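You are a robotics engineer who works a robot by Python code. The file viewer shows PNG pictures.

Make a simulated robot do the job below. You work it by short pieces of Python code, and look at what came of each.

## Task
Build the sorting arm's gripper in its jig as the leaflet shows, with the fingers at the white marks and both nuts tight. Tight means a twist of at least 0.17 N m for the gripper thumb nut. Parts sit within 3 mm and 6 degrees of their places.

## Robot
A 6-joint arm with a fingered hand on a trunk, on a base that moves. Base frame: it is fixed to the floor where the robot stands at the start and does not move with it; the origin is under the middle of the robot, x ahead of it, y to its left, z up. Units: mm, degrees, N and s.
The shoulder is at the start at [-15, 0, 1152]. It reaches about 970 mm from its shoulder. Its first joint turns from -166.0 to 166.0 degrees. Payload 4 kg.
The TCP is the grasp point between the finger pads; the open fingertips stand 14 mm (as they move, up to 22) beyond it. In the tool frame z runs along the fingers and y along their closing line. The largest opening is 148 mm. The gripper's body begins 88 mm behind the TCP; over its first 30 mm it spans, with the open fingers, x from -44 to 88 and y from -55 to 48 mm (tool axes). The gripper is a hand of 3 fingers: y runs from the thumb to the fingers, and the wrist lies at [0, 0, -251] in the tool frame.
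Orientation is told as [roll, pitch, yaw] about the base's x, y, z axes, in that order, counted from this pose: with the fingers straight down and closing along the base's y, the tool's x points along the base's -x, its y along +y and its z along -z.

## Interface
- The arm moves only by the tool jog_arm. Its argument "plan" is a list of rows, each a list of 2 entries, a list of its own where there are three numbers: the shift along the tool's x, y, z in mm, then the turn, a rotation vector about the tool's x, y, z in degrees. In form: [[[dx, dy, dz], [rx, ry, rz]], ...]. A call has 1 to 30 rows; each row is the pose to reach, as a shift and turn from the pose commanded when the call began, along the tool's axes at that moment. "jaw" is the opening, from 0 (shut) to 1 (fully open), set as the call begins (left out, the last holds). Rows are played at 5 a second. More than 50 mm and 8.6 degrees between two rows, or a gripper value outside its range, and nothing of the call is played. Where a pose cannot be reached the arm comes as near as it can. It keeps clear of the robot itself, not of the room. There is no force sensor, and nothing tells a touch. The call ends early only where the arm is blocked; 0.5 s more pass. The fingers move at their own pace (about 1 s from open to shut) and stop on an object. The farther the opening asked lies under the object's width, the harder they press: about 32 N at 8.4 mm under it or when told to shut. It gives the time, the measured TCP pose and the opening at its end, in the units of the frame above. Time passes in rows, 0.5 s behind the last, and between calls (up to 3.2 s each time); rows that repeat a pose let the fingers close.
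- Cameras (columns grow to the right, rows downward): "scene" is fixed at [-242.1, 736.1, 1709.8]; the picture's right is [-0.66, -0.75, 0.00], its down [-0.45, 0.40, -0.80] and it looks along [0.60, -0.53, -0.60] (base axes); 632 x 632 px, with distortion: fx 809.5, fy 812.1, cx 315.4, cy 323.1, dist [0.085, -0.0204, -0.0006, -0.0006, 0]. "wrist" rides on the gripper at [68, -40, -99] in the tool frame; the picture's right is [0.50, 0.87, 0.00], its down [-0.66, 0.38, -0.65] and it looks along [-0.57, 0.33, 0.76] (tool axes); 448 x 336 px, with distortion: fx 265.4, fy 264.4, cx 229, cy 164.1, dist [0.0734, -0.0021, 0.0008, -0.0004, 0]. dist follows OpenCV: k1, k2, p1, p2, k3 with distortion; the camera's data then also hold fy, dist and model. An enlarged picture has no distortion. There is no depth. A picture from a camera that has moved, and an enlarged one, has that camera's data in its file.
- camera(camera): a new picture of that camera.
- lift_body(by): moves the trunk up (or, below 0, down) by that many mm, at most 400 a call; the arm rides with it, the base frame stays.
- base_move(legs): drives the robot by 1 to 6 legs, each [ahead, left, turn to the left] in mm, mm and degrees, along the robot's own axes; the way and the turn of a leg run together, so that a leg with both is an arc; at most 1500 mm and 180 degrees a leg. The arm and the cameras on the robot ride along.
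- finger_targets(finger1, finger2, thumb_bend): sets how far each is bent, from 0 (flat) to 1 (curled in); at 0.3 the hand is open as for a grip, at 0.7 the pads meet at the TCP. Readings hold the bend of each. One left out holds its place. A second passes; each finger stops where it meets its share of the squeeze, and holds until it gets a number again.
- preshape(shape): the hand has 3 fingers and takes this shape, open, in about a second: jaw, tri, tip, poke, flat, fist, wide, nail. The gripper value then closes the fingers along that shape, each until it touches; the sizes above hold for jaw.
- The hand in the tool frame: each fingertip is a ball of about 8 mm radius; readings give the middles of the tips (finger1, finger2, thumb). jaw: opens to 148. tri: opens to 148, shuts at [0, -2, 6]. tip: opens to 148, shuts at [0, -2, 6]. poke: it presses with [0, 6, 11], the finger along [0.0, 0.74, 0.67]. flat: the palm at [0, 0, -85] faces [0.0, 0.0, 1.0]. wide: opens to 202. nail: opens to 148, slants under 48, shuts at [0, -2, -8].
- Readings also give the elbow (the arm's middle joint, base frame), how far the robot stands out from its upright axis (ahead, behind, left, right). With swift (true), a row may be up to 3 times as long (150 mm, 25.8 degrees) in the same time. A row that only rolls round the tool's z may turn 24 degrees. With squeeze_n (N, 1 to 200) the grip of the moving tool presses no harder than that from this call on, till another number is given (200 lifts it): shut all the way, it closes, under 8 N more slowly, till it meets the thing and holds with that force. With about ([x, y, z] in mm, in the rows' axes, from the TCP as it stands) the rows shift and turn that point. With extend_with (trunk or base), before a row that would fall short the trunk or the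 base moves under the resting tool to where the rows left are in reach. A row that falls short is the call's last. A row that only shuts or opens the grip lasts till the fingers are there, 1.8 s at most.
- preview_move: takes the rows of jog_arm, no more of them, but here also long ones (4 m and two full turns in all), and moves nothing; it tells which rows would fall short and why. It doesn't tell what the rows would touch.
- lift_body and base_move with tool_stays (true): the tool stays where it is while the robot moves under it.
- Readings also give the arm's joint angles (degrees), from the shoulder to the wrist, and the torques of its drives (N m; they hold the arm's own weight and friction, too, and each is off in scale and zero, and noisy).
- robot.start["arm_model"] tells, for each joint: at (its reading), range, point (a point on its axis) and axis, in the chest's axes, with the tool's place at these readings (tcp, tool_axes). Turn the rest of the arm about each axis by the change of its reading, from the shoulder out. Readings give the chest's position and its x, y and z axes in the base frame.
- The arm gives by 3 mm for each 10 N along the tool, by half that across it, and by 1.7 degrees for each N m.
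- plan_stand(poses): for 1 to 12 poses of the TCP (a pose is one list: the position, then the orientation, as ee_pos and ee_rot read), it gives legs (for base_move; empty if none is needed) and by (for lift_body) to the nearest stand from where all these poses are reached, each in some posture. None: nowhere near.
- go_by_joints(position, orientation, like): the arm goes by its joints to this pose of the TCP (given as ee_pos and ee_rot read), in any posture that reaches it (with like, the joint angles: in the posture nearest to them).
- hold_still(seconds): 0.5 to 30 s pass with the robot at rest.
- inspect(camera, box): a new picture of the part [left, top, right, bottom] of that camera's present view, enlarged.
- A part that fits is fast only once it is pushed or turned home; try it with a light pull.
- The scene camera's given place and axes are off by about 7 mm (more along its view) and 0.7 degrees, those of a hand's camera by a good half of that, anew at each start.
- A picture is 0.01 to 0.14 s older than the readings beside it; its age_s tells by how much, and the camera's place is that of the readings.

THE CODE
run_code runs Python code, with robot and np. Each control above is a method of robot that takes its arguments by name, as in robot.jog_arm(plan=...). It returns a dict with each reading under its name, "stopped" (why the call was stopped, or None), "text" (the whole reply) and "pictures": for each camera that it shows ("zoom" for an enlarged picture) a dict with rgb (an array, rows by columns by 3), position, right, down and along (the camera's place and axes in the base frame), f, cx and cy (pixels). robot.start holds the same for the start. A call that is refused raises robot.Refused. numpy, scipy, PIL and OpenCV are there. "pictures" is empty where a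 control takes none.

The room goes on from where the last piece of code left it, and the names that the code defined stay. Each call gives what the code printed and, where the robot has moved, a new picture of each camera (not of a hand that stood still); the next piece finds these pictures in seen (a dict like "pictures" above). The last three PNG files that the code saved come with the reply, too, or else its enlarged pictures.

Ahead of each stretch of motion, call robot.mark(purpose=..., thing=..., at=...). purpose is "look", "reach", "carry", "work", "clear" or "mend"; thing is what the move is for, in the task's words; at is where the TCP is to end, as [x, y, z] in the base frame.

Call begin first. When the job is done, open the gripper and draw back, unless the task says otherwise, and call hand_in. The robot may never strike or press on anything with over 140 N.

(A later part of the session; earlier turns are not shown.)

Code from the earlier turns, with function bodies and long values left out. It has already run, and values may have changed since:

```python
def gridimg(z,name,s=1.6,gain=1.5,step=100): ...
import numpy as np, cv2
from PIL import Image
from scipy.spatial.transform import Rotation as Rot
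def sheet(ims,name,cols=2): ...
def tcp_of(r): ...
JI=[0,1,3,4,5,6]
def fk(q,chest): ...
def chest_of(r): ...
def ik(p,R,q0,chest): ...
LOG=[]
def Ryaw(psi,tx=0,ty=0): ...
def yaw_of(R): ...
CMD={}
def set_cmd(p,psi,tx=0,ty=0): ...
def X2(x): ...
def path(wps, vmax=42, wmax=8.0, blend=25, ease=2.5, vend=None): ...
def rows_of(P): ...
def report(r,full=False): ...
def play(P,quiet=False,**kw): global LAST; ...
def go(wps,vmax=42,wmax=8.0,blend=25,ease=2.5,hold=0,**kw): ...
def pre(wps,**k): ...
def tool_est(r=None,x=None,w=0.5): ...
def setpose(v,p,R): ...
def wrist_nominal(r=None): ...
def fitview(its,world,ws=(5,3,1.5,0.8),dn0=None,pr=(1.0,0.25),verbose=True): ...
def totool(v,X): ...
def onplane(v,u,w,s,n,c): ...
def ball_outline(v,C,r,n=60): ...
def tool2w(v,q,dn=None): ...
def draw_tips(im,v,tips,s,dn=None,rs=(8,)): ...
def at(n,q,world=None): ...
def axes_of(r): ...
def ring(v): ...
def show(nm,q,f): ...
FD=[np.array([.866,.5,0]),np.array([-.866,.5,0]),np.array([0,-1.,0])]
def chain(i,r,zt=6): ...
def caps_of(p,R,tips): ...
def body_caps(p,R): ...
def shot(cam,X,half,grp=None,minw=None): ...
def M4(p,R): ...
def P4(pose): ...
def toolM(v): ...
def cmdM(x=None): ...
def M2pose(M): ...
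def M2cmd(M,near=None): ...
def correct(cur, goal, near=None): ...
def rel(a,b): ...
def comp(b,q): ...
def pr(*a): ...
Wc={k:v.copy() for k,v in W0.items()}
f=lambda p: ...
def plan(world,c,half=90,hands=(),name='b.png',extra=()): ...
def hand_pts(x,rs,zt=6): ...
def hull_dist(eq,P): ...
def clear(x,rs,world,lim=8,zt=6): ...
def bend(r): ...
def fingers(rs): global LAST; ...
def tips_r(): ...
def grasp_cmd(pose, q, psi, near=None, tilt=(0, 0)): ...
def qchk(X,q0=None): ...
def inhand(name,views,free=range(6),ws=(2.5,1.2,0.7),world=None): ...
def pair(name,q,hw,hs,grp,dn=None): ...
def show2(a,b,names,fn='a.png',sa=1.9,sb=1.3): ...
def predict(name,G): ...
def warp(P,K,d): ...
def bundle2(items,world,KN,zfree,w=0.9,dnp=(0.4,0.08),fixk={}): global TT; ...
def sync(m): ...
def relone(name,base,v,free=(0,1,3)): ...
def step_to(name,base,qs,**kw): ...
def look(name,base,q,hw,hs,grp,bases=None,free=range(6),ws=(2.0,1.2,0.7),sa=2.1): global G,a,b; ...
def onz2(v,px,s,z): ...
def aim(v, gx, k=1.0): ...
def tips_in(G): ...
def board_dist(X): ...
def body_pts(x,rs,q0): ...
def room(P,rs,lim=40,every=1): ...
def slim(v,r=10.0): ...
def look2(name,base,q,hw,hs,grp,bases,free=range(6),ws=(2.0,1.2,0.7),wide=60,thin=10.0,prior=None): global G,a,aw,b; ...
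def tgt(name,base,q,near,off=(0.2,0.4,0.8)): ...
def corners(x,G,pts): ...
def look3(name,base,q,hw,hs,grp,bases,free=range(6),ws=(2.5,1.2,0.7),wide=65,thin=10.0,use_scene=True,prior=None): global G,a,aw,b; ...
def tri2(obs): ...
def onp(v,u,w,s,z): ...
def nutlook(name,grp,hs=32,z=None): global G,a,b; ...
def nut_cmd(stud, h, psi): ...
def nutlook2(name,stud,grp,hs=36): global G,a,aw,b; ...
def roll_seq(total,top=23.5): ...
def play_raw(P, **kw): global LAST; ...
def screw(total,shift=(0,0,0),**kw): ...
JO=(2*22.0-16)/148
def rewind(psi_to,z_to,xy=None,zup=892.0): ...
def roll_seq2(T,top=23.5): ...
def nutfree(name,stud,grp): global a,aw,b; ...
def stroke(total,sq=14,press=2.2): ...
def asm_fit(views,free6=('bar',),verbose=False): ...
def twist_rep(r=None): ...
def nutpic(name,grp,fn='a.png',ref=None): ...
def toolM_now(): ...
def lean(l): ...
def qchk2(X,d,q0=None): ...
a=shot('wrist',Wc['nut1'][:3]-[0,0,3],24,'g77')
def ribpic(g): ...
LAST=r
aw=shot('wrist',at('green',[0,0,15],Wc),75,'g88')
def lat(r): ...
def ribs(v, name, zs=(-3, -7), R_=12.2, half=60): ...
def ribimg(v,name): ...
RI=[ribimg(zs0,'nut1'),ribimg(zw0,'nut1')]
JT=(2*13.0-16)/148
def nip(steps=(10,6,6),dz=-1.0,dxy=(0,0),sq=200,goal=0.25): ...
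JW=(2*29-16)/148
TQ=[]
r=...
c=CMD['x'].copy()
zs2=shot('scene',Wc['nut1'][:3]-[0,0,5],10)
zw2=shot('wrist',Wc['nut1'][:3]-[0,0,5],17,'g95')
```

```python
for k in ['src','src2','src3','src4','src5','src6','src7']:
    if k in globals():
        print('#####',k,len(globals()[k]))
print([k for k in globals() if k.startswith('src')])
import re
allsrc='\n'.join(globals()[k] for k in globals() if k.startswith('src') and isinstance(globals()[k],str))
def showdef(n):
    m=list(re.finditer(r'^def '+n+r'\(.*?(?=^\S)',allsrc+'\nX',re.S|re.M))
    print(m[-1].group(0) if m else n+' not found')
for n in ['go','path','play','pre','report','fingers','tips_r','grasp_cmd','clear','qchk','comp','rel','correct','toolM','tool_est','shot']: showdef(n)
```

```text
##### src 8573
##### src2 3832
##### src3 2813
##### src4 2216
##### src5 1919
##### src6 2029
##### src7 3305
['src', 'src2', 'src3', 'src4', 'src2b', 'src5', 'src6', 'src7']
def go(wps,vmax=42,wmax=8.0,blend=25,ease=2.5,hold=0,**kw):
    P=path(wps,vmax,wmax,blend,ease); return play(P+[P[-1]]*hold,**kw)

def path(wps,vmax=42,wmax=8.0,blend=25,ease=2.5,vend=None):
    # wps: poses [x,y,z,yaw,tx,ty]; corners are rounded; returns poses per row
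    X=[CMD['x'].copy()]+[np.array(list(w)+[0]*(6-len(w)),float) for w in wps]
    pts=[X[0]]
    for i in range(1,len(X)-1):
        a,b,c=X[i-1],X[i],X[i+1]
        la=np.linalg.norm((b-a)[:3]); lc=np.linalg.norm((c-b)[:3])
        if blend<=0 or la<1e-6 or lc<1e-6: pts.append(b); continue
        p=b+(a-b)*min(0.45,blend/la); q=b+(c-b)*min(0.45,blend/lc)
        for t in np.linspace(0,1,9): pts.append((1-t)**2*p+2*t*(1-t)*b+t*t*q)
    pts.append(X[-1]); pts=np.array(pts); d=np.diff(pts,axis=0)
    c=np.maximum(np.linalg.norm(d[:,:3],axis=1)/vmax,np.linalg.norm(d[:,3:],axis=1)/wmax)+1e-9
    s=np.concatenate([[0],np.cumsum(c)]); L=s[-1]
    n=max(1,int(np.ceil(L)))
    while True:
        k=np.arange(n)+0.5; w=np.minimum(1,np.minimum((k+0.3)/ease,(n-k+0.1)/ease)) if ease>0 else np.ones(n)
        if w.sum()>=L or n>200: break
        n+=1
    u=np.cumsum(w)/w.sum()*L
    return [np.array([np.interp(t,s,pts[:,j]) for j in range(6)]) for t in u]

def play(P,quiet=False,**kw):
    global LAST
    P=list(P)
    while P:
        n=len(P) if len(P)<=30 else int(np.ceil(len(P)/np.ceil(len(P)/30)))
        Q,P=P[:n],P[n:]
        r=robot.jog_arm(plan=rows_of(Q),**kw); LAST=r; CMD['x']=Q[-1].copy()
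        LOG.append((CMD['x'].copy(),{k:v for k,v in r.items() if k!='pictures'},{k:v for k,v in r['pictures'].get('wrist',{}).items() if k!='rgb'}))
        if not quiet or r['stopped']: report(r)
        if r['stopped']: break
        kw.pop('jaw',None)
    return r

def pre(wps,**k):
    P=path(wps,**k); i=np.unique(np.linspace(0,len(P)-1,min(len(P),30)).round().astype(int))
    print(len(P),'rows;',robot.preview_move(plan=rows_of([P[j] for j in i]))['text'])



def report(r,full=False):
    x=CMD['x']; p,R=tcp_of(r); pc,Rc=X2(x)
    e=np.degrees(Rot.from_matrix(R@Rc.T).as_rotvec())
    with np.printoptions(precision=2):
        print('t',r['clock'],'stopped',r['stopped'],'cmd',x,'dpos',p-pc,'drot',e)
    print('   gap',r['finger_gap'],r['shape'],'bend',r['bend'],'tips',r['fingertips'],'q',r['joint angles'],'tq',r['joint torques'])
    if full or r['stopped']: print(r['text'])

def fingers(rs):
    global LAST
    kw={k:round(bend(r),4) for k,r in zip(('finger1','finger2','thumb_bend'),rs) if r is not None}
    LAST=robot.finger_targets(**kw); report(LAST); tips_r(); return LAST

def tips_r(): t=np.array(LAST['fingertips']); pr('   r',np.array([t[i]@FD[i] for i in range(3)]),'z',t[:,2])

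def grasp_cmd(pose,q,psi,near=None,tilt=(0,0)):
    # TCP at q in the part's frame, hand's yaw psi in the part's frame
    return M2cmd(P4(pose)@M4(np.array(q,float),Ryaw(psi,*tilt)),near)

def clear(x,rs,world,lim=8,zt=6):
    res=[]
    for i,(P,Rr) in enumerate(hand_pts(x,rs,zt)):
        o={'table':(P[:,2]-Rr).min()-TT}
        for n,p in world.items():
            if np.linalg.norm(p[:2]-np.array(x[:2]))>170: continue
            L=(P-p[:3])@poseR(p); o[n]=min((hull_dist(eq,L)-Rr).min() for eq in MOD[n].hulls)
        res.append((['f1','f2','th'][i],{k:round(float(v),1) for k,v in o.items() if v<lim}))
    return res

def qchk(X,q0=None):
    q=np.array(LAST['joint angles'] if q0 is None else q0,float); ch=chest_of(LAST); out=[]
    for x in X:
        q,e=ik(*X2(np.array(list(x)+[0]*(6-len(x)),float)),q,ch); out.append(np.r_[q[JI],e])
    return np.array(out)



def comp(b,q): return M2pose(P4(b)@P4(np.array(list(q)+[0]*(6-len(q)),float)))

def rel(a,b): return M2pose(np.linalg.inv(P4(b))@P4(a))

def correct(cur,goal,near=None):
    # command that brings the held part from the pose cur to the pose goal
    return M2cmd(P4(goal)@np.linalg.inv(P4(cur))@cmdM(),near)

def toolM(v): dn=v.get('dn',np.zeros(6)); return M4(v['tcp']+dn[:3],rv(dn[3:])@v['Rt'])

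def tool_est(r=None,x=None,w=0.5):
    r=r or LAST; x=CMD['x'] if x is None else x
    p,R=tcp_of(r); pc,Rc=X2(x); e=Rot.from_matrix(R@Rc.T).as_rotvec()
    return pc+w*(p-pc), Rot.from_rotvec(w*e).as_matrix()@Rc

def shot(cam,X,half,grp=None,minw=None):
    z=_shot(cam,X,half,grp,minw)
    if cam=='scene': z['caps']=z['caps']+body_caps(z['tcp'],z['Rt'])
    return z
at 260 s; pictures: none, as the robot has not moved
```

```python
for n in ['fitview','fit','overlay','sheet','M2cmd','X2','M2pose','chain','hand_pts']: showdef(n)
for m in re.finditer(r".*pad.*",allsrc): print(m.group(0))
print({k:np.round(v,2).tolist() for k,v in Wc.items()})
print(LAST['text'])
```

```text
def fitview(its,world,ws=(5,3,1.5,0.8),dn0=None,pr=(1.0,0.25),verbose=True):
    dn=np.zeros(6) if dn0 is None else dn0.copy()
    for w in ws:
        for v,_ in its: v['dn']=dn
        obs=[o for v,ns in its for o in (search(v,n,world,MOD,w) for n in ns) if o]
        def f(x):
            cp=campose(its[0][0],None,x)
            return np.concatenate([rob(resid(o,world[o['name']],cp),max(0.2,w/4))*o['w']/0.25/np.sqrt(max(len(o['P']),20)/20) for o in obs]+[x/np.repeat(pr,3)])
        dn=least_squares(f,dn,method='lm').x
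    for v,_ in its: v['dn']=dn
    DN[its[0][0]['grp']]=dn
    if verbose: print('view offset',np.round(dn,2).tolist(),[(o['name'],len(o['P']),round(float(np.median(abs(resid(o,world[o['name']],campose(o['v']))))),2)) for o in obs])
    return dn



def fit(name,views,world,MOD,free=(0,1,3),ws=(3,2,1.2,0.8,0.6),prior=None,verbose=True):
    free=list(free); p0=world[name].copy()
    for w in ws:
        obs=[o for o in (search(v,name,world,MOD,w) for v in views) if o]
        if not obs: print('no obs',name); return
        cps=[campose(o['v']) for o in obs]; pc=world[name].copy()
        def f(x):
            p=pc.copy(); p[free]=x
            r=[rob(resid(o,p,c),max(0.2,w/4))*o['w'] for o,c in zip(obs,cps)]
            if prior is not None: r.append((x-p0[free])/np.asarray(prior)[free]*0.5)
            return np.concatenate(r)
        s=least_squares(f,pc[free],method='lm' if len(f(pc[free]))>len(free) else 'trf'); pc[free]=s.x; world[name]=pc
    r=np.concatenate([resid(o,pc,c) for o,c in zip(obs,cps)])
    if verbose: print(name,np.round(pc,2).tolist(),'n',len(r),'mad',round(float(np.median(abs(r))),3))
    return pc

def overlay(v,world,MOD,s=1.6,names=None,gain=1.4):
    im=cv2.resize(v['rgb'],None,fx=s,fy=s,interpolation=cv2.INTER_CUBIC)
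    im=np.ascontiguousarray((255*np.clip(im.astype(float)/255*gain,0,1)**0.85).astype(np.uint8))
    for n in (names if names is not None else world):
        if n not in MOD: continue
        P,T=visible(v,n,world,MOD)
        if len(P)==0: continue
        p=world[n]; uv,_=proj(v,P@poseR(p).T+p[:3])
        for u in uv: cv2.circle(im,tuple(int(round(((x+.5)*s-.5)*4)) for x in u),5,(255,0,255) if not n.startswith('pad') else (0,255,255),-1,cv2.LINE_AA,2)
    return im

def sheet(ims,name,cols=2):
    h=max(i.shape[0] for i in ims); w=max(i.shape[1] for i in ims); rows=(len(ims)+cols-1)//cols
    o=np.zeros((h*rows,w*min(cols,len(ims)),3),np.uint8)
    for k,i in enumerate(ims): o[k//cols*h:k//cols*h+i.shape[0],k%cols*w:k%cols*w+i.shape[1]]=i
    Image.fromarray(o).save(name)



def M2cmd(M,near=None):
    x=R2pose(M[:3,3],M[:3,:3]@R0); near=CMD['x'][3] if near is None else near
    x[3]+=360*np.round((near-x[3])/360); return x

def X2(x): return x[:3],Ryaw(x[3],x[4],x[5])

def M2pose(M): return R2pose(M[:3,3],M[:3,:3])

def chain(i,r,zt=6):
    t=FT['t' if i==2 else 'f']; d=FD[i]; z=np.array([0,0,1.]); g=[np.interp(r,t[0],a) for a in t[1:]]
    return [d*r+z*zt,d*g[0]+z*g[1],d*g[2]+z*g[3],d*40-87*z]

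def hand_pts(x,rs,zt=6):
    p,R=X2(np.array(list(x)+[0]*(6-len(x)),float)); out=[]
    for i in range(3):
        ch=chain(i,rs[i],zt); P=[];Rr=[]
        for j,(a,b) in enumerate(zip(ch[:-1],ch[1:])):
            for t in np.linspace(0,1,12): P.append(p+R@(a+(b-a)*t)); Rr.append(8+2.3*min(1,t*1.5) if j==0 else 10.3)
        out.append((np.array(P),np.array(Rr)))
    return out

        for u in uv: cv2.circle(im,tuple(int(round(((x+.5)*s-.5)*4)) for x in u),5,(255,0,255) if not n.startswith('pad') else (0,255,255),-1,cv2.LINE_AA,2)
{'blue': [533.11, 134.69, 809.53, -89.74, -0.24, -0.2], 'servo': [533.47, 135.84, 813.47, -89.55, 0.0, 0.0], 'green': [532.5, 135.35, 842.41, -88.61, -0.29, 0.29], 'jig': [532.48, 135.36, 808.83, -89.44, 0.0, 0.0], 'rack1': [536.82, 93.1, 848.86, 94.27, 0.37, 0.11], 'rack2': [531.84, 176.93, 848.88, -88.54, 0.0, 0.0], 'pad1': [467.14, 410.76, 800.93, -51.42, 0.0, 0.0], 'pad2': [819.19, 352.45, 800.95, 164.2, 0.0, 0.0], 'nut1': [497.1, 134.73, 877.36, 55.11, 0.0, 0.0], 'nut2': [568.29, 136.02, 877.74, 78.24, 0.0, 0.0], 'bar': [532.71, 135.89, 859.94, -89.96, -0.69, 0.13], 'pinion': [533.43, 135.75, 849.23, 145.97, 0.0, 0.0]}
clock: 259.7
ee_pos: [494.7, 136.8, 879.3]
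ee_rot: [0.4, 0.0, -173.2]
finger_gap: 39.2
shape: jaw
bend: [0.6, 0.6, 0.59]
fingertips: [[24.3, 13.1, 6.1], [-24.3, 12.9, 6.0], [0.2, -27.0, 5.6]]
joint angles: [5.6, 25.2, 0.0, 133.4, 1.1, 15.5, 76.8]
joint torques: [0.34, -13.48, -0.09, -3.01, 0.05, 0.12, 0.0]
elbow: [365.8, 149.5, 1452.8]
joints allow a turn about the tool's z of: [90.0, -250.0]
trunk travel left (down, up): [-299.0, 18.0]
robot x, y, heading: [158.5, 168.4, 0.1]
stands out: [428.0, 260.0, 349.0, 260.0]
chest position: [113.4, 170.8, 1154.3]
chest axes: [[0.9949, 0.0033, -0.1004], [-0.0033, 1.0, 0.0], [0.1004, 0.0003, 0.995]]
at 260 s; pictures: none, as the robot has not moved
```

```python
s=robot.camera(camera='scene'); w=robot.camera(camera='wrist')
Image.fromarray(cv2.resize(s['pictures']['scene']['rgb'],None,fx=1.5,fy=1.5,interpolation=cv2.INTER_CUBIC)).save('a.png')
Image.fromarray(cv2.resize(w['pictures']['wrist']['rgb'],None,fx=2,fy=2,interpolation=cv2.INTER_CUBIC)).save('b.png')
b=shot('scene',np.array([520,135,868.]),75)
gridimg(b,'c.png',1.5)
print(len(LOG))
for c,r,_ in LOG[-45:]:
    t=np.array(r['fingertips']); print(r['clock'],np.round(c[:4],1).tolist(),'tq',r['joint torques'][-1],'r',np.round([t[i]@FD[i] for i in range(3)],1).tolist(),'z',t[:,2].tolist(),'lat',np.round(lat(r),1).tolist(),'dpos',np.round(np.array(r['ee_pos'])-c[:3],1).tolist())
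```

```text
116
158.8 [568.8, 136.0, 878.0, -240.0] tq 0.01 r [17.5, 17.8, 16.2] z [4.9, 4.6, 6.7] lat [0.4, -0.1, -0.4] dpos [-0.1, 0.6, 1.6]
163.3 [568.7, 135.8, 880.4, 62.0] tq 0.04 r [22.0, 21.2, 22.1] z [5.1, 5.8, 6.2] lat [-0.0, -0.9, 0.5] dpos [-0.7, 0.2, 1.2]
168.0 [568.7, 135.8, 878.6, -240.0] tq 0.12 r [17.3, 17.1, 16.3] z [4.7, 5.2, 4.9] lat [-1.7, 0.8, 0.8] dpos [0.5, 1.2, 0.5]
172.2 [568.7, 135.8, 879.5, 62.0] tq 0.03 r [22.9, 21.9, 22.4] z [5.6, 6.7, 5.6] lat [0.1, 0.4, -0.6] dpos [-0.5, -0.7, 0.5]
174.5 [569.0, 135.8, 878.0, 32.0] tq 0.19 r [17.8, 15.6, 16.9] z [5.1, 5.2, 5.3] lat [-3.9, 1.0, 0.4] dpos [0.1, 0.2, 0.8]
175.5 [569.0, 135.8, 878.0, 16.0] tq 0.21 r [16.6, 16.4, 16.1] z [4.8, 4.8, 4.6] lat [-3.4, 1.8, 0.0] dpos [-0.2, 0.6, 1.3]
176.8 [569.0, 135.8, 878.5, 0.0] tq 0.29 r [16.6, 15.3, 16.1] z [4.8, 5.0, 4.6] lat [-3.4, 0.9, 0.0] dpos [-0.3, 0.9, 1.1]
178.6 [569.0, 135.8, 919.5, 4.0] tq -0.04 r [20.9, 22.3, 22.5] z [6.4, 4.7, 5.6] lat [-0.0, 0.0, 0.6] dpos [-1.5, 0.4, 0.4]
182.8 [452.7, 12.3, 817.0, 15.0] tq 0.0 r [27.1, 26.7, 27.4] z [6.1, 5.6, 6.0] lat [0.4, 0.3, -0.9] dpos [-0.7, 1.9, 1.8]
184.1 [453.0, 12.2, 814.9, 15.0] tq -0.03 r [17.6, 18.4, 17.6] z [6.2, 5.6, 5.1] lat [-0.1, -0.7, -0.5] dpos [0.8, 1.1, 3.1]
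186.5 [496.5, 135.0, 890.9, 70.0] tq -0.02 r [16.9, 18.4, 17.9] z [5.9, 5.6, 6.1] lat [-0.7, -0.7, -0.6] dpos [1.9, 0.1, 1.5]
188.0 [495.7, 134.9, 882.2, 70.0] tq 0.02 r [15.7, 16.5, 16.2] z [6.0, 5.2, 5.5] lat [-0.0, -0.3, -1.1] dpos [1.3, 0.5, 0.8]
191.8 [496.3, 135.9, 881.1, -264.0] tq 0.01 r [15.7, 17.5, 16.2] z [5.5, 5.4, 5.5] lat [0.2, 0.4, -1.1] dpos [1.4, -1.4, 0.7]
196.7 [496.3, 135.9, 882.1, 70.0] tq -0.03 r [21.5, 22.0, 21.1] z [5.6, 5.3, 5.1] lat [-0.3, -0.7, 0.3] dpos [0.5, 0.8, 0.5]
201.2 [496.3, 135.9, 880.1, -264.0] tq -0.01 r [17.2, 15.5, 17.4] z [4.7, 5.1, 6.3] lat [-0.1, 0.0, 0.1] dpos [-0.1, 0.4, 1.5]
206.0 [496.3, 135.9, 880.9, 70.0] tq -0.01 r [21.4, 21.9, 22.4] z [6.1, 5.6, 6.2] lat [0.5, -0.3, -0.4] dpos [1.9, 0.7, 1.3]
210.4 [496.3, 135.9, 878.9, -264.0] tq -0.03 r [19.1, 16.2, 16.1] z [6.0, 4.7, 5.8] lat [-0.1, -1.2, 0.4] dpos [0.3, 2.2, 2.0]
215.4 [496.3, 135.9, 880.2, 70.0] tq 0.0 r [22.1, 21.7, 22.1] z [5.5, 6.0, 5.4] lat [0.5, 0.5, -0.2] dpos [1.2, -0.1, 1.0]
220.1 [496.3, 135.9, 878.2, -264.0] tq -0.05 r [18.1, 16.7, 15.9] z [6.4, 6.3, 5.2] lat [0.2, -0.7, -0.3] dpos [0.9, 0.2, 1.9]
225.1 [496.3, 135.9, 879.3, 70.0] tq 0.01 r [21.4, 22.9, 21.0] z [5.5, 6.5, 6.1] lat [0.6, -0.1, 0.9] dpos [1.5, 0.4, 1.4]
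228.2 [495.7, 135.9, 878.0, -55.0] tq 0.05 r [17.8, 14.6, 16.4] z [5.1, 3.6, 4.5] lat [-1.2, -1.5, 0.2] dpos [0.8, -0.9, 0.8]
229.7 [495.7, 135.9, 877.9, -121.0] tq 0.15 r [18.9, 12.9, 14.3] z [4.6, 3.6, 4.0] lat [-8.8, -4.6, 0.5] dpos [-1.0, 0.4, 1.8]
232.3 [495.7, 135.9, 901.9, -121.0] tq -0.04 r [-4.2, 4.6, -2.6] z [-1.2, 4.8, 3.2] lat [10.5, 12.9, -0.1] dpos [-0.0, 2.0, 2.2]
233.5 [495.7, 135.9, 901.9, -121.0] tq -0.01 r [24.2, 24.2, 24.4] z [5.3, 5.6, 6.3] lat [-0.0, 0.0, 0.0] dpos [-0.0, 1.9, 2.2]
234.6 [496.0, 134.6, 878.5, -121.0] tq -0.05 r [22.2, 22.6, 22.0] z [6.9, 6.5, 6.1] lat [0.4, -0.3, -0.3] dpos [1.7, 0.5, 1.4]
237.3 [495.2, 134.5, 877.3, -151.0] tq 0.16 r [17.7, 14.7, 17.3] z [5.7, 4.3, 4.8] lat [-6.9, -2.3, 0.6] dpos [-0.2, 1.0, 1.5]
238.4 [495.2, 134.5, 877.3, -151.0] tq 0.03 r [20.0, 17.4, 19.8] z [5.2, 5.3, 4.4] lat [-5.6, -3.6, 0.4] dpos [0.2, 0.6, 1.5]
239.5 [495.3, 135.1, 878.4, -151.0] tq -0.03 r [23.9, 22.5, 23.2] z [6.1, 6.0, 5.7] lat [-0.6, -1.1, -0.8] dpos [-0.4, 1.9, 1.2]
241.8 [495.3, 134.6, 877.4, -161.0] tq 0.15 r [17.9, 13.5, 16.6] z [3.8, 2.8, 3.8] lat [-2.5, -2.8, 0.1] dpos [0.2, 0.7, 0.8]
242.4 [495.3, 134.6, 877.4, -167.0] tq 0.07 r [17.6, 14.4, 16.6] z [4.8, 3.9, 3.8] lat [-3.3, -3.9, 0.1] dpos [0.6, 0.8, 1.1]
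243.3 [495.3, 134.6, 878.4, -167.0] tq -0.01 r [20.2, 17.4, 21.5] z [3.6, 3.6, 3.5] lat [-2.9, -2.8, -0.4] dpos [1.3, 0.8, -0.4]
244.6 [495.0, 135.0, 879.0, -153.0] tq -0.01 r [21.6, 18.1, 21.5] z [5.0, 2.9, 3.5] lat [-3.6, -3.2, -0.4] dpos [1.5, -0.3, 1.4]
245.5 [495.0, 135.0, 879.0, -153.0] tq -0.02 r [28.8, 29.0, 28.6] z [5.5, 5.8, 6.8] lat [0.6, -0.0, -0.1] dpos [1.6, -0.2, 1.4]
248.2 [495.5, 135.3, 878.0, -157.0] tq 0.04 r [18.5, 16.4, 16.0] z [4.5, 5.1, 5.6] lat [0.2, -0.9, 0.6] dpos [-0.8, -0.0, 2.0]
248.7 [495.5, 135.3, 878.0, -160.0] tq 0.13 r [17.9, 16.7, 16.0] z [5.0, 5.1, 5.6] lat [-0.8, -2.3, 0.6] dpos [-0.8, -0.2, 2.2]
249.3 [495.5, 135.3, 878.0, -163.0] tq 0.05 r [17.9, 16.7, 16.0] z [5.0, 5.1, 5.6] lat [-0.8, -2.3, 0.6] dpos [-0.5, -0.1, 2.3]
250.7 [495.5, 135.3, 879.0, -163.0] tq 0.04 r [27.3, 29.6, 29.3] z [6.3, 6.2, 5.5] lat [0.7, -0.0, 0.0] dpos [0.9, 0.4, 1.0]
251.9 [495.6, 135.1, 878.4, -125.0] tq 0.01 r [23.2, 23.3, 22.6] z [6.1, 5.6, 6.0] lat [0.9, 0.1, -0.2] dpos [0.2, 0.6, 0.8]
254.0 [495.6, 135.1, 878.2, -133.0] tq 0.0 r [12.9, 12.5, 17.6] z [5.2, 6.2, 7.4] lat [-3.1, -0.4, 0.1] dpos [1.3, -0.7, 0.1]
254.8 [495.6, 135.1, 878.1, -141.0] tq -0.05 r [14.4, 11.7, 17.6] z [5.8, 4.9, 7.4] lat [-2.8, -1.5, 0.1] dpos [1.4, -0.4, 1.1]
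255.5 [495.6, 135.1, 878.0, -149.0] tq 0.09 r [13.2, 10.9, 17.9] z [4.9, 4.2, 7.1] lat [-3.9, -3.4, 0.2] dpos [-0.1, -0.2, 1.3]
256.3 [495.6, 135.1, 877.8, -157.0] tq 0.03 r [14.8, 8.6, 17.9] z [5.1, 4.2, 7.1] lat [-0.4, 1.9, 0.2] dpos [-0.5, -0.0, 1.5]
257.2 [495.6, 135.1, 877.6, -165.0] tq 0.0 r [13.6, 14.8, 15.7] z [4.8, 7.2, 7.0] lat [-2.3, 0.4, 0.1] dpos [-1.0, 1.5, 1.3]
258.2 [495.6, 135.1, 877.5, -173.0] tq -0.05 r [15.9, 13.8, 15.8] z [6.8, 6.0, 5.5] lat [1.0, 1.4, -0.1] dpos [-1.3, 1.3, 1.4]
259.7 [495.6, 135.1, 878.5, -173.0] tq 0.0 r [27.6, 27.5, 27.0] z [6.1, 6.0, 5.6] lat [-0.8, 1.0, 0.2] dpos [-0.9, 1.7, 0.8]
at 260 s; pictures: a.png, b.png, c.png
```

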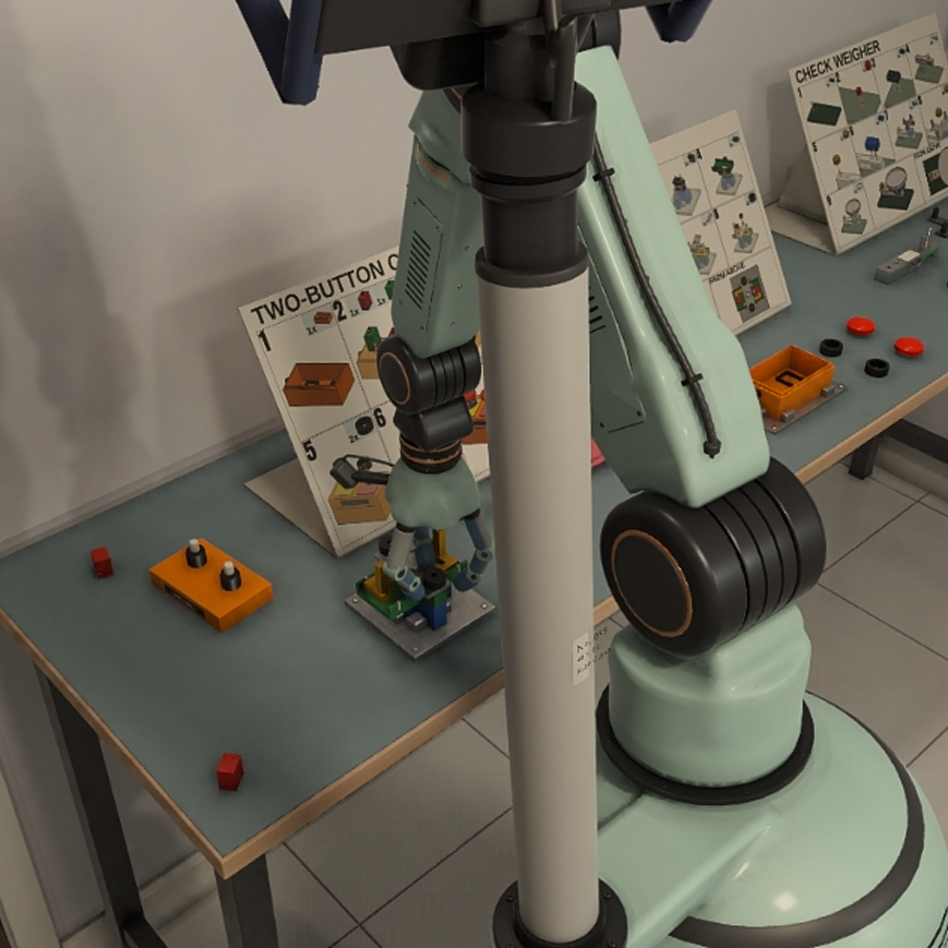

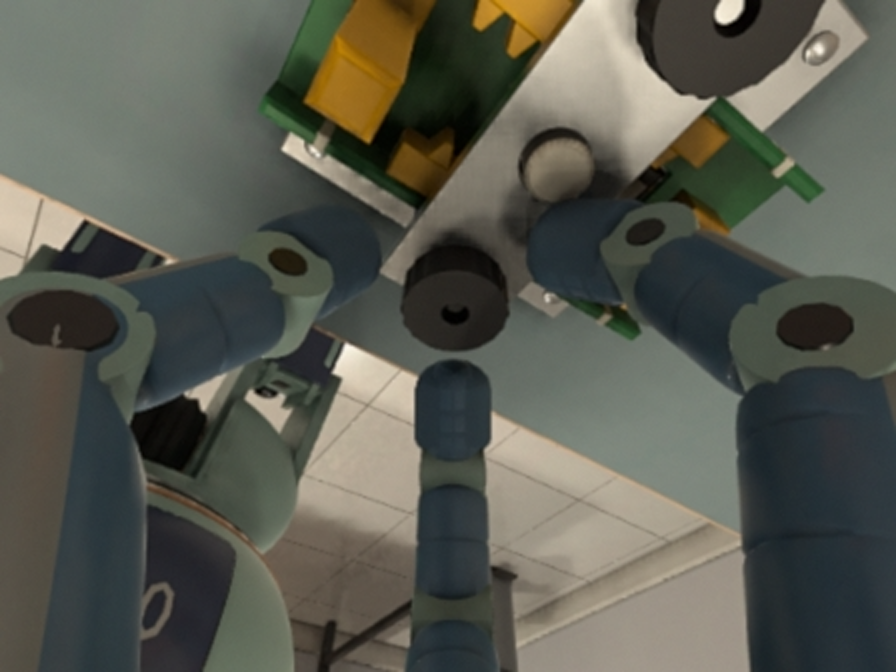

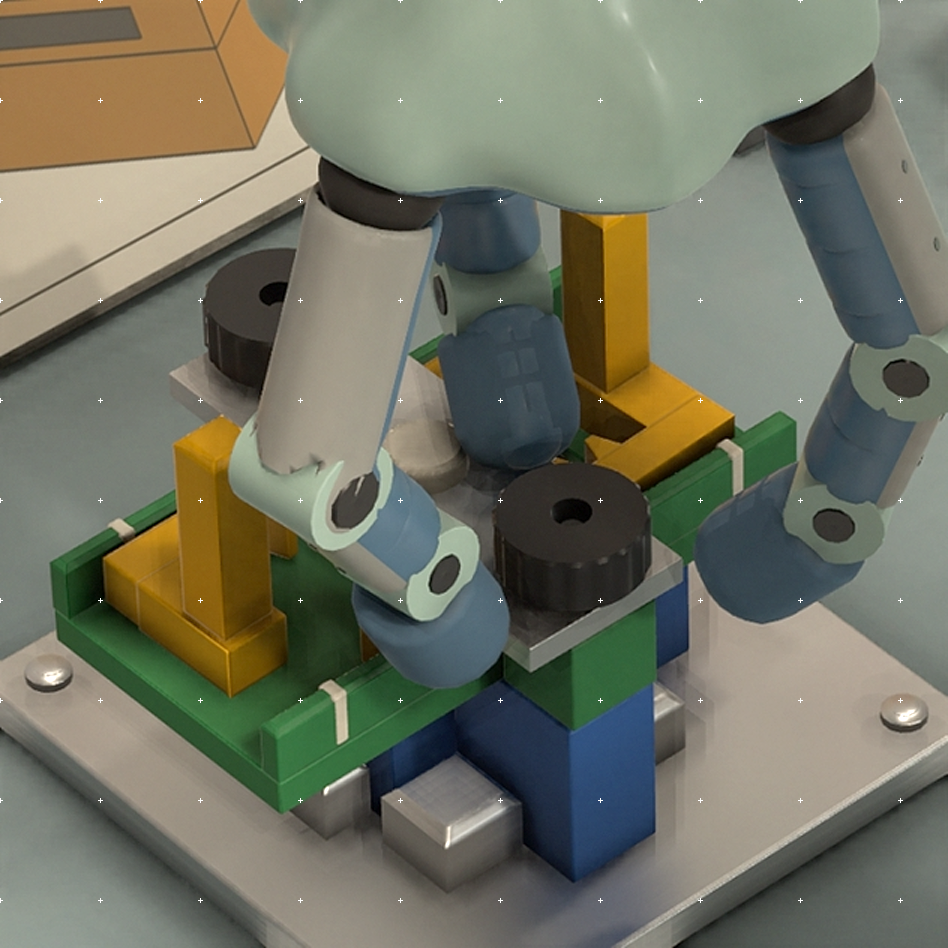

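```python
def circ(r):
    t=np.array(r['fingertips'])[:,:2]; A=2*(t[1:]-t[0]); B=(t[1:]**2).sum(1)-(t[0]**2).sum(); c=np.linalg.solve(A,B); return c,np.linalg.norm(t[0]-c)
for c,r,_ in LOG[-54:]:
    cc,rho=circ(r)
    print(r['clock'],np.round(c[:4],1).tolist(),'tq',r['joint torques'],'q45',r['joint angles'][4:6],'c',np.round(cc,1).tolist(),round(rho,1),'bend',r['bend'],'lat',np.round(lat(r),1).tolist(),'rot',np.round(np.array(r['ee_rot'])-[0,0,(c[3]+180)%360-180],1).tolist())
print(JT,JW,JO)
```

```text
.65, 0.66, 0.65] lat [-1.7, 0.8, 0.8] rot [-0.3, -0.2, 0.6]
172.2 [568.7, 135.8, 879.5, 62.0] tq [-0.05, -14.66, -0.16, -3.5, 0.03, -0.05, 0.03] q45 [-0.4, 19.0] c [0.6, -0.0] 22.4 bend [0.63, 0.62, 0.62] lat [0.1, 0.4, -0.6] rot [-0.1, -0.1, 0.3]
174.5 [569.0, 135.8, 878.0, 32.0] tq [0.87, -13.65, 0.1, -3.43, 0.25, 0.25, 0.19] q45 [-0.7, 18.5] c [1.4, -0.0] 16.9 bend [0.66, 0.67, 0.64] lat [-3.9, 1.0, 0.4] rot [-0.1, -0.4, 0.4]
175.5 [569.0, 135.8, 878.0, 16.0] tq [1.02, -14.08, 0.08, -2.25, 0.27, 0.61, 0.21] q45 [-0.6, 18.6] c [0.3, 0.5] 16.6 bend [0.66, 0.66, 0.64] lat [-3.4, 1.8, 0.0] rot [-0.2, -0.3, 0.5]
176.8 [569.0, 135.8, 878.5, 0.0] tq [-0.87, -13.78, 0.13, -2.24, 0.38, 0.49, 0.29] q45 [-0.3, 18.6] c [0.9, 0.0] 16.1 bend [0.66, 0.66, 0.64] lat [-3.4, 0.9, 0.0] rot [0.2, -0.3, 0.6]
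178.6 [569.0, 135.8, 919.5, 4.0] tq [0.36, -13.15, -0.17, -4.4, 0.08, 0.16, -0.04] q45 [-1.2, 25.0] c [-0.8, -0.6] 21.9 bend [0.62, 0.63, 0.63] lat [-0.0, 0.0, 0.6] rot [-0.3, 0.0, -0.2]
182.8 [452.7, 12.3, 817.0, 15.0] tq [0.64, -14.4, -0.21, -2.21, -0.01, 0.09, 0.0] q45 [20.8, 5.9] c [0.2, -0.3] 27.1 bend [0.6, 0.6, 0.6] lat [0.4, 0.3, -0.9] rot [-0.5, 0.2, -0.4]
184.1 [453.0, 12.2, 814.9, 15.0] tq [0.67, -14.28, -0.06, -2.08, 0.09, 0.02, -0.03] q45 [20.9, 5.8] c [-0.5, 0.3] 17.9 bend [0.65, 0.65, 0.64] lat [-0.1, -0.7, -0.5] rot [-0.5, 0.2, -0.4]
186.5 [496.5, 135.0, 890.9, 70.0] tq [0.6, -13.5, -0.19, -3.21, 0.08, -0.08, -0.02] q45 [1.9, 17.5] c [-0.9, -0.1] 17.8 bend [0.65, 0.65, 0.64] lat [-0.7, -0.7, -0.6] rot [0.0, 0.0, -0.2]
188.0 [495.7, 134.9, 882.2, 70.0] tq [-0.49, -13.43, 0.14, -4.06, 0.03, -0.37, 0.02] q45 [2.1, 16.0] c [-0.5, -0.1] 16.1 bend [0.66, 0.66, 0.65] lat [-0.0, -0.3, -1.1] rot [-0.1, 0.0, -0.3]
191.8 [496.3, 135.9, 881.1, -264.0] tq [-1.06, -13.66, -0.13, -3.72, 0.18, -0.3, 0.01] q45 [1.0, 16.3] c [-1.1, 0.3] 16.5 bend [0.66, 0.66, 0.65] lat [0.2, 0.4, -1.1] rot [0.1, 0.2, -0.3]
196.7 [496.3, 135.9, 882.1, 70.0] tq [0.05, -13.31, -0.17, -3.32, 0.09, -0.05, -0.03] q45 [1.2, 16.5] c [-0.3, 0.4] 21.6 bend [0.63, 0.63, 0.63] lat [-0.3, -0.7, 0.3] rot [0.2, 0.2, 0.1]
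201.2 [496.3, 135.9, 880.1, -264.0] tq [0.81, -14.02, 0.02, -3.68, 0.12, 0.19, -0.01] q45 [0.8, 15.8] c [1.0, -0.7] 16.7 bend [0.65, 0.66, 0.65] lat [-0.1, 0.0, 0.1] rot [0.0, 0.3, -0.2]
206.0 [496.3, 135.9, 880.9, 70.0] tq [0.18, -13.52, -0.15, -3.21, 0.11, -0.08, -0.01] q45 [0.6, 16.0] c [-0.3, -0.5] 21.9 bend [0.63, 0.63, 0.63] lat [0.5, -0.3, -0.4] rot [-0.2, 0.3, -0.1]
210.4 [496.3, 135.9, 878.9, -264.0] tq [-0.06, -13.39, -0.23, -2.46, 0.03, 0.22, -0.03] q45 [1.6, 15.8] c [1.7, 1.0] 17.1 bend [0.64, 0.65, 0.65] lat [-0.1, -1.2, 0.4] rot [0.1, 0.2, -0.5]
215.4 [496.3, 135.9, 880.2, 70.0] tq [0.39, -13.57, -0.18, -3.06, 0.07, -0.04, 0.0] q45 [1.3, 15.8] c [0.2, -0.1] 22.0 bend [0.62, 0.62, 0.63] lat [0.5, 0.5, -0.2] rot [-0.2, 0.1, -0.4]
220.1 [496.3, 135.9, 878.2, -264.0] tq [0.0, -13.7, -0.03, -2.89, -0.06, 0.22, -0.05] q45 [1.2, 15.9] c [0.8, 1.0] 16.9 bend [0.64, 0.65, 0.65] lat [0.2, -0.7, -0.3] rot [0.3, 0.2, -0.3]
225.1 [496.3, 135.9, 879.3, 70.0] tq [-0.13, -13.64, -0.2, -3.33, 0.0, -0.04, 0.01] q45 [1.1, 15.6] c [-0.9, 0.7] 21.8 bend [0.62, 0.62, 0.62] lat [0.6, -0.1, 0.9] rot [-0.2, 0.1, -0.1]
228.2 [495.7, 135.9, 878.0, -55.0] tq [-0.19, -13.08, -0.23, -2.92, 0.24, 0.11, 0.05] q45 [2.2, 15.6] c [1.8, -0.2] 16.3 bend [0.65, 0.67, 0.64] lat [-1.2, -1.5, 0.2] rot [0.0, 0.0, -0.0]
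229.7 [495.7, 135.9, 877.9, -121.0] tq [-0.52, -13.28, -0.25, -4.36, 0.39, -0.64, 0.15] q45 [1.3, 16.0] c [4.6, 1.4] 16.2 bend [0.65, 0.68, 0.64] lat [-8.8, -4.6, 0.5] rot [-0.2, -0.3, -0.4]
232.3 [495.7, 135.9, 901.9, -121.0] tq [0.2, -12.31, -0.3, -3.86, 0.09, 0.11, -0.04] q45 [1.1, 19.6] c [-7.5, -1.2] 8.3 bend [0.76, 0.71, 0.73] lat [10.5, 12.9, -0.1] rot [-0.2, -0.2, -0.2]
233.5 [495.7, 135.9, 901.9, -121.0] tq [0.15, -12.85, -0.28, -3.71, 0.07, 0.06, -0.01] q45 [1.1, 19.6] c [-0.0, -0.1] 24.3 bend [0.61, 0.61, 0.62] lat [-0.0, 0.0, 0.0] rot [-0.2, -0.2, -0.2]
234.6 [496.0, 134.6, 878.5, -121.0] tq [0.15, -13.97, -0.16, -3.01, 0.14, -0.02, -0.05] q45 [1.4, 16.0] c [-0.3, 0.3] 22.3 bend [0.63, 0.62, 0.62] lat [0.4, -0.3, -0.3] rot [-0.2, -0.3, -0.2]
237.3 [495.2, 134.5, 877.3, -151.0] tq [0.85, -13.77, -0.08, -4.55, 0.26, -0.5, 0.16] q45 [1.4, 15.6] c [2.2, -0.4] 16.9 bend [0.66, 0.67, 0.64] lat [-6.9, -2.3, 0.6] rot [0.1, -0.3, 0.1]
238.4 [495.2, 134.5, 877.3, -151.0] tq [0.3, -13.23, -0.09, -3.52, 0.02, -0.2, 0.03] q45 [1.2, 15.7] c [1.6, -0.5] 19.3 bend [0.64, 0.65, 0.62] lat [-5.6, -3.6, 0.4] rot [0.2, -0.3, 0.0]
239.5 [495.3, 135.1, 878.4, -151.0] tq [0.21, -13.41, -0.09, -3.23, 0.04, 0.06, -0.03] q45 [1.1, 15.8] c [0.8, -0.0] 23.2 bend [0.62, 0.62, 0.61] lat [-0.6, -1.1, -0.8] rot [0.2, -0.3, 0.0]
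241.8 [495.3, 134.6, 877.4, -161.0] tq [-0.04, -14.4, 0.12, -4.89, 0.11, -0.73, 0.15] q45 [0.9, 15.1] c [2.4, -0.7] 16.1 bend [0.65, 0.68, 0.63] lat [-2.5, -2.8, 0.1] rot [0.4, -0.1, 0.0]
242.4 [495.3, 134.6, 877.4, -167.0] tq [-0.03, -13.89, -0.01, -4.76, 0.1, -0.57, 0.07] q45 [1.6, 15.3] c [1.8, -0.3] 16.4 bend [0.66, 0.68, 0.63] lat [-3.3, -3.9, 0.1] rot [0.2, 0.1, 0.1]
243.3 [495.3, 134.6, 878.4, -167.0] tq [0.15, -13.18, -0.26, -3.68, 0.02, -0.14, -0.01] q45 [1.2, 15.3] c [1.4, -1.7] 19.8 bend [0.64, 0.66, 0.61] lat [-2.9, -2.8, -0.4] rot [0.3, 0.2, -0.1]
244.6 [495.0, 135.0, 879.0, -153.0] tq [0.07, -13.45, -0.29, -3.37, 0.11, -0.01, -0.01] q45 [1.3, 15.2] c [1.9, -1.1] 20.6 bend [0.63, 0.66, 0.62] lat [-3.6, -3.2, -0.4] rot [0.2, 0.1, -0.4]
245.5 [495.0, 135.0, 879.0, -153.0] tq [0.25, -13.36, -0.11, -3.07, 0.06, 0.07, -0.02] q45 [1.3, 15.3] c [-0.1, 0.2] 28.8 bend [0.59, 0.59, 0.58] lat [0.6, -0.0, -0.1] rot [0.2, 0.1, -0.5]
248.2 [495.5, 135.3, 878.0, -157.0] tq [0.15, -14.02, -0.09, -5.08, 0.21, -0.92, 0.04] q45 [1.7, 15.4] c [1.2, 0.9] 17.0 bend [0.65, 0.66, 0.65] lat [0.2, -0.9, 0.6] rot [0.1, 0.1, 0.0]
248.7 [495.5, 135.3, 878.0, -160.0] tq [0.48, -13.61, 0.02, -4.94, 0.15, -0.75, 0.13] q45 [2.0, 15.5] c [0.7, 0.9] 16.9 bend [0.65, 0.66, 0.65] lat [-0.8, -2.3, 0.6] rot [0.2, 0.0, 0.2]
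249.3 [495.5, 135.3, 878.0, -163.0] tq [0.6, -13.42, -0.04, -4.86, 0.13, -0.45, 0.05] q45 [2.4, 15.6] c [0.7, 0.9] 16.9 bend [0.65, 0.66, 0.65] lat [-0.8, -2.3, 0.6] rot [0.0, 0.0, 0.0]
250.7 [495.5, 135.3, 879.0, -163.0] tq [-0.05, -13.66, -0.07, -3.26, 0.04, -0.02, 0.04] q45 [2.2, 15.6] c [-1.3, -0.6] 28.8 bend [0.59, 0.58, 0.58] lat [0.7, -0.0, 0.0] rot [0.0, 0.1, -0.1]
251.9 [495.6, 135.1, 878.4, -125.0] tq [0.15, -13.15, 0.03, -3.13, 0.06, 0.13, 0.01] q45 [0.8, 15.4] c [-0.1, 0.4] 23.0 bend [0.62, 0.62, 0.62] lat [0.9, 0.1, -0.2] rot [0.2, -0.3, 0.1]
254.0 [495.6, 135.1, 878.2, -133.0] tq [-0.13, -13.05, -0.14, -3.36, 0.2, 0.25, 0.0] q45 [0.9, 15.8] c [0.0, -3.2] 14.4 bend [0.68, 0.68, 0.66] lat [-3.1, -0.4, 0.1] rot [0.0, -0.2, 0.2]
254.8 [495.6, 135.1, 878.1, -141.0] tq [-0.59, -12.33, 0.0, -2.38, 0.18, 0.35, -0.05] q45 [0.0, 15.5] c [1.3, -2.9] 14.7 bend [0.68, 0.68, 0.66] lat [-2.8, -1.5, 0.1] rot [0.4, -0.3, -0.3]
255.5 [495.6, 135.1, 878.0, -149.0] tq [0.24, -13.12, 0.0, -3.35, 0.33, 0.21, 0.09] q45 [-0.2, 15.6] c [0.6, -3.5] 14.5 bend [0.68, 0.69, 0.66] lat [-3.9, -3.4, 0.2] rot [0.5, -0.4, 0.1]
256.3 [495.6, 135.1, 877.8, -157.0] tq [-0.75, -12.15, 0.09, -4.07, 0.12, -0.3, 0.03] q45 [1.2, 15.4] c [4.2, -4.2] 14.3 bend [0.67, 0.7, 0.66] lat [-0.4, 1.9, 0.2] rot [0.3, 0.1, 0.0]
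257.2 [495.6, 135.1, 877.6, -165.0] tq [0.16, -12.93, 0.07, -2.96, 0.03, 0.38, 0.0] q45 [1.2, 15.3] c [-0.6, -1.0] 14.7 bend [0.67, 0.66, 0.66] lat [-2.3, 0.4, 0.1] rot [0.3, 0.2, -0.1]
258.2 [495.6, 135.1, 877.5, -173.0] tq [-0.46, -11.98, -0.19, -3.87, 0.16, -0.75, -0.05] q45 [1.1, 15.6] c [1.3, -0.6] 15.3 bend [0.65, 0.67, 0.66] lat [1.0, 1.4, -0.1] rot [0.3, 0.0, -0.3]
259.7 [495.6, 135.1, 878.5, -173.0] tq [0.34, -13.48, -0.09, -3.01, 0.05, 0.12, 0.0] q45 [1.1, 15.5] c [0.1, 0.4] 27.4 bend [0.6, 0.6, 0.59] lat [-0.8, 1.0, 0.2] rot [0.4, 0.0, -0.2]
0.06756756756756757 0.28378378378378377 0.1891891891891892
at 260 s; pictures: none, as the robot has not moved
```

```python
am=robot.start['arm_model']; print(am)
for n in ['ik','chest_of','fk']: showdef(n)
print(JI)
```

```text
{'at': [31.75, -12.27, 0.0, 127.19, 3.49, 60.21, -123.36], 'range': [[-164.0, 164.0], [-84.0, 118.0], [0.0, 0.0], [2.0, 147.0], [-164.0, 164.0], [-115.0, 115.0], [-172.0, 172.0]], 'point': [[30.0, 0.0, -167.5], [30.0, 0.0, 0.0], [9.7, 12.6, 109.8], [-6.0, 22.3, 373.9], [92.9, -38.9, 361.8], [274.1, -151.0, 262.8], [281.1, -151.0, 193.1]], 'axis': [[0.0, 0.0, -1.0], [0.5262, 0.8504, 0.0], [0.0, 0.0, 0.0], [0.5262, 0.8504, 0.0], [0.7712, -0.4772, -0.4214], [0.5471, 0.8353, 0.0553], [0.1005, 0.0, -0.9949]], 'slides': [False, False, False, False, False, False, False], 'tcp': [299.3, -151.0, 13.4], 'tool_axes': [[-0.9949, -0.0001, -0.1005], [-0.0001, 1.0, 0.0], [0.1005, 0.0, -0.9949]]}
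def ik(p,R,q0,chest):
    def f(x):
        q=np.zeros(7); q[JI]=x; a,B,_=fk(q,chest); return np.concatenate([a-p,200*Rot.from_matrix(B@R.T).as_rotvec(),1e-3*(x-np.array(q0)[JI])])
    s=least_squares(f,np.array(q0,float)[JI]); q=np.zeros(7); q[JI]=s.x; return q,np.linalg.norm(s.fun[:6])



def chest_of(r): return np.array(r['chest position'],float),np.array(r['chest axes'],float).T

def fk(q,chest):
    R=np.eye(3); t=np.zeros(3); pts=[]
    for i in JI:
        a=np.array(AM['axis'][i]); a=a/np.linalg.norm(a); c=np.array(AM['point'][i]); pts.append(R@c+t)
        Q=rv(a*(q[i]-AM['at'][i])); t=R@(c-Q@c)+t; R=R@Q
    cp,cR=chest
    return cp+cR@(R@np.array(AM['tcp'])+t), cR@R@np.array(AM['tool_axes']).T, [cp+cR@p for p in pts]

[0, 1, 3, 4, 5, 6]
at 260 s; pictures: none, as the robot has not moved
```

```python
def jac(r):
    q=np.array(r['joint angles'],float); ch=chest_of(r); p0,R0_,_=fk(q,ch); J=[]
    for i in JI:
        d=q.copy(); d[i]+=0.01; p,R,_=fk(d,ch); J.append(np.r_[(p-p0)/1000/np.radians(0.01),Rot.from_matrix(R@R0_.T).as_rotvec()/np.radians(0.01)])
    return np.array(J)  # tau = J @ wrench (what the tool exerts)
byt={r['clock']:r for c,r,_ in LOG}
with np.printoptions(precision=3,suppress=True):
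    print(jac(byt[237.3])); print(jac(byt[176.8]))
freeN=[196.7,206.0,215.4,225.1,234.6,239.5,245.5,250.7,251.9,259.7]
T=np.array([np.array(byt[t]['joint torques'])[JI] for t in freeN]); print(T.mean(0).round(3),T.std(0,ddof=1).round(3))
freeF=[t for t,r in byt.items() if 140<t<180 and circ(r)[1]>20.5 and abs(r['ee_pos'][0]-569)<4]
TF=np.array([np.array(byt[t]['joint torques'])[JI] for t in freeF]); print(freeF,TF.mean(0).round(3),TF.std(0,ddof=1).round(3))
def wrench(r,t0,sig=np.array([0.16,0.25,0.2,0.04,0.07,0.027])):
    J=jac(r); d=np.array(r['joint torques'])[JI]-t0
    A=np.vstack([J/sig[:,None],np.diag([1/8,1/8,1/10,1/0.1,1/0.1,1/1.])]); B=np.r_[d/sig,np.zeros(6)]
    w=np.linalg.lstsq(A,B,rcond=None)[0]; C=np.linalg.inv(A.T@A); return w,np.sqrt(np.diag(C))
T0N=T.mean(0); T0F=TF.mean(0)
for t in [168.0,174.5,175.5,176.8]: w,s=wrench(byt[t],T0F); print(t,np.round(w,2).tolist(),np.round(s,2).tolist())
for t in [201.2,210.4,220.1,228.2,229.7,237.3,241.8,242.4,248.2,248.7,249.3,254.0,254.8,255.5,256.3,257.2,258.2]: w,s=wrench(byt[t],T0N); print(t,np.round(w,2).tolist())
```

```text
[[-0.035 -0.379  0.004 -0.1   -0.    -0.995]
 [-0.272  0.023 -0.355  0.097  0.995 -0.01 ]
 [-0.571  0.054 -0.128  0.097  0.995 -0.01 ]
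 [ 0.008  0.067 -0.     0.265 -0.036 -0.964]
 [-0.249  0.03   0.001  0.121  0.993 -0.004]
 [-0.     0.    -0.    -0.002 -0.003 -1.   ]]
[[ 0.015 -0.41  -0.001 -0.101 -0.    -0.995]
 [-0.272 -0.009 -0.385 -0.038  0.999  0.004]
 [-0.565 -0.021 -0.149 -0.038  0.999  0.004]
 [-0.003  0.08   0.     0.322  0.016 -0.946]
 [-0.25  -0.011 -0.001 -0.043  0.999  0.002]
 [ 0.    -0.    -0.     0.004  0.002 -1.   ]]
[  0.2 -13.5  -3.2   0.1   0.   -0. ] [0.2 0.2 0.1 0.  0.1 0. ]
[146.2, 154.8, 163.3, 172.2, 178.6] [  0.1 -14.3  -3.6   0.   -0.   -0. ] [0.2 0.7 0.5 0.  0.1 0. ]
168.0 [-2.31, -0.88, 0.96, 0.06, 0.02, -0.14] [0.38, 0.34, 0.67, 0.09, 0.09, 0.02]
174.5 [-0.37, -0.97, -0.72, 0.09, 0.09, -0.22] [0.39, 0.34, 0.67, 0.09, 0.09, 0.02]
175.5 [-2.52, -1.29, 1.12, 0.11, -0.01, -0.24] [0.39, 0.34, 0.67, 0.09, 0.09, 0.02]
176.8 [-2.31, 2.46, -0.01, -0.13, -0.04, -0.26] [0.39, 0.34, 0.67, 0.09, 0.09, 0.02]
201.2 [-0.1, -1.11, 2.27, 0.12, 0.09, -0.03]
210.4 [-1.07, 0.44, 0.18, -0.03, -0.04, 0.03]
220.1 [-0.77, 0.02, 1.19, -0.07, 0.01, 0.06]
228.2 [-0.14, 1.22, -0.92, 0.03, 0.01, -0.07]
229.7 [2.86, 1.97, -2.65, 0.01, 0.0, -0.16]
237.3 [2.27, -1.2, -0.67, 0.08, 0.04, -0.19]
241.8 [2.97, 0.08, 0.24, -0.11, 0.01, -0.12]
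242.4 [2.72, 0.13, -0.57, -0.05, 0.06, -0.06]
248.2 [3.71, 0.07, -1.43, 0.05, -0.01, -0.07]
248.7 [3.27, -0.89, -1.89, -0.01, 0.05, -0.13]
249.3 [2.65, -1.02, -1.27, 0.06, 0.13, -0.07]
254.0 [0.02, 1.02, -0.26, 0.06, 0.12, -0.02]
254.8 [-0.86, 2.01, -2.18, 0.02, 0.04, 0.04]
255.5 [0.02, 0.59, -0.21, 0.11, 0.1, -0.13]
256.3 [2.3, 1.73, -4.49, -0.08, 0.13, -0.01]
257.2 [-0.72, -0.07, -0.22, -0.01, 0.11, 0.0]
258.2 [2.98, 1.28, -6.71, 0.02, -0.03, 0.04]
at 260 s; pictures: none, as the robot has not moved
```

```python
b0=shot('scene',at('nut1',[0,0,-6],Wc),22); R_before=ribimg(b0,'nut1')
robot.mark(purpose='work',thing='second thumb nut',at=[496.8,135.5,879.5])
c=CMD['x'].copy(); e=np.array([495.9,135.2,879.8,-119,0,0.])
P=[np.r_[e[:3],-165,0,0]]+[np.r_[e[:3],t,0,0] for t in (-146,-128,-119)]
play_raw(P,jaw=JO,squeeze_n=14); pr('c',*circ(LAST),'lat',lat(LAST))
def tw_state():
    r=LAST; w,_=wrench(r,T0N); cc,rho=circ(r); L=lat(r); pr('   T',-w[5],'F',w[:3],'c',cc,rho,'lat',L); return -w[5],(L[0]+L[1])/2,np.linalg.norm(cc),L
try:
    stroke(-24,sq=28,press=1.5); Tq,cl,cn,L=tw_state(); TT_=[Tq]
    for s in (12,12,10):
        if cl<-3.6 or L[0]<-6 or cn>3 or LAST['stopped'] or (len(TT_)>=2 and min(TT_[-2:])>0.22): break
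        play_raw([CMD['x']+[0,0,0,-s,0,0]]); Tq,cl,cn,L=tw_state(); TT_.append(Tq)
finally:
    c=CMD['x'].copy(); play_raw([c.copy(),c+[0,0,1.0,0,0,0]],jaw=0.257,squeeze_n=14)
print(TT_)
b1=shot('scene',at('nut1',[0,0,-6],Wc),22); sheet([R_before,ribimg(b1,'nut1')],'a.png',cols=1)
b=shot('scene',np.array([520,135,868.]),75); gridimg(b,'c.png',1.3)
```

```text
t 261.0 stopped None cmd [ 495.9  135.2  879.8 -119.     0.     0. ] dpos [0.6 1.  2.9] drot [-0.51 -0.29 -0.2 ]
   gap 29.3 jaw bend [0.63, 0.62, 0.62] tips [[17.4, 10.6, 6.0], [-19.2, 11.6, 5.8], [0.2, -21.8, 5.4]] q [5.4, 24.9, 0.0, 133.5, 0.7, 15.6, 23.1] tq [0.63, -13.39, -0.12, -3.16, 0.13, 0.17, 0.04]
c [-1.21, -0.29] 21.56074793878862 lat [0.48, -0.45, 0.2]
t 263.1 stopped None cmd [ 495.9  135.2  878.3 -143.     0.     0. ] dpos [1.2 0.6 1.4] drot [-0.28  0.04  0.  ]
   gap 22.5 jaw bend [0.67, 0.66, 0.64] tips [[15.6, 3.5, 5.2], [-11.6, 12.3, 3.6], [-0.1, -16.6, 5.0]] q [5.5, 25.3, 0.0, 133.2, 0.9, 15.7, 46.8] tq [0.54, -13.24, -0.18, -3.58, 0.21, 0.03, 0.18]
   lateral [-4.77, -4.85, -0.1]
   r [15.26, 16.2, 16.6] z [5.2, 3.6, 5.0]
   T 0.18791111932471635 F [0.46, -0.57, -0.46] c [-0.57, -0.05] 16.556979663855667 lat [-4.77, -4.85, -0.1]
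t 264.6 stopped None cmd [ 495.9  135.2  879.3 -143.     0.     0. ] dpos [0.4 1.3 1.7] drot [-0.28  0.04 -0.3 ]
   gap 37.9 jaw bend [0.6, 0.6, 0.6] tips [[22.8, 13.7, 5.9], [-23.6, 14.3, 5.5], [0.9, -27.5, 5.7]] q [5.5, 25.1, 0.0, 133.3, 0.8, 15.9, 47.1] tq [0.06, -13.22, 0.04, -3.39, 0.05, 0.08, 0.01]
[np.float64(0.18791111932471635)]
at 265 s; pictures: scene, wrist, a.png, c.png
```

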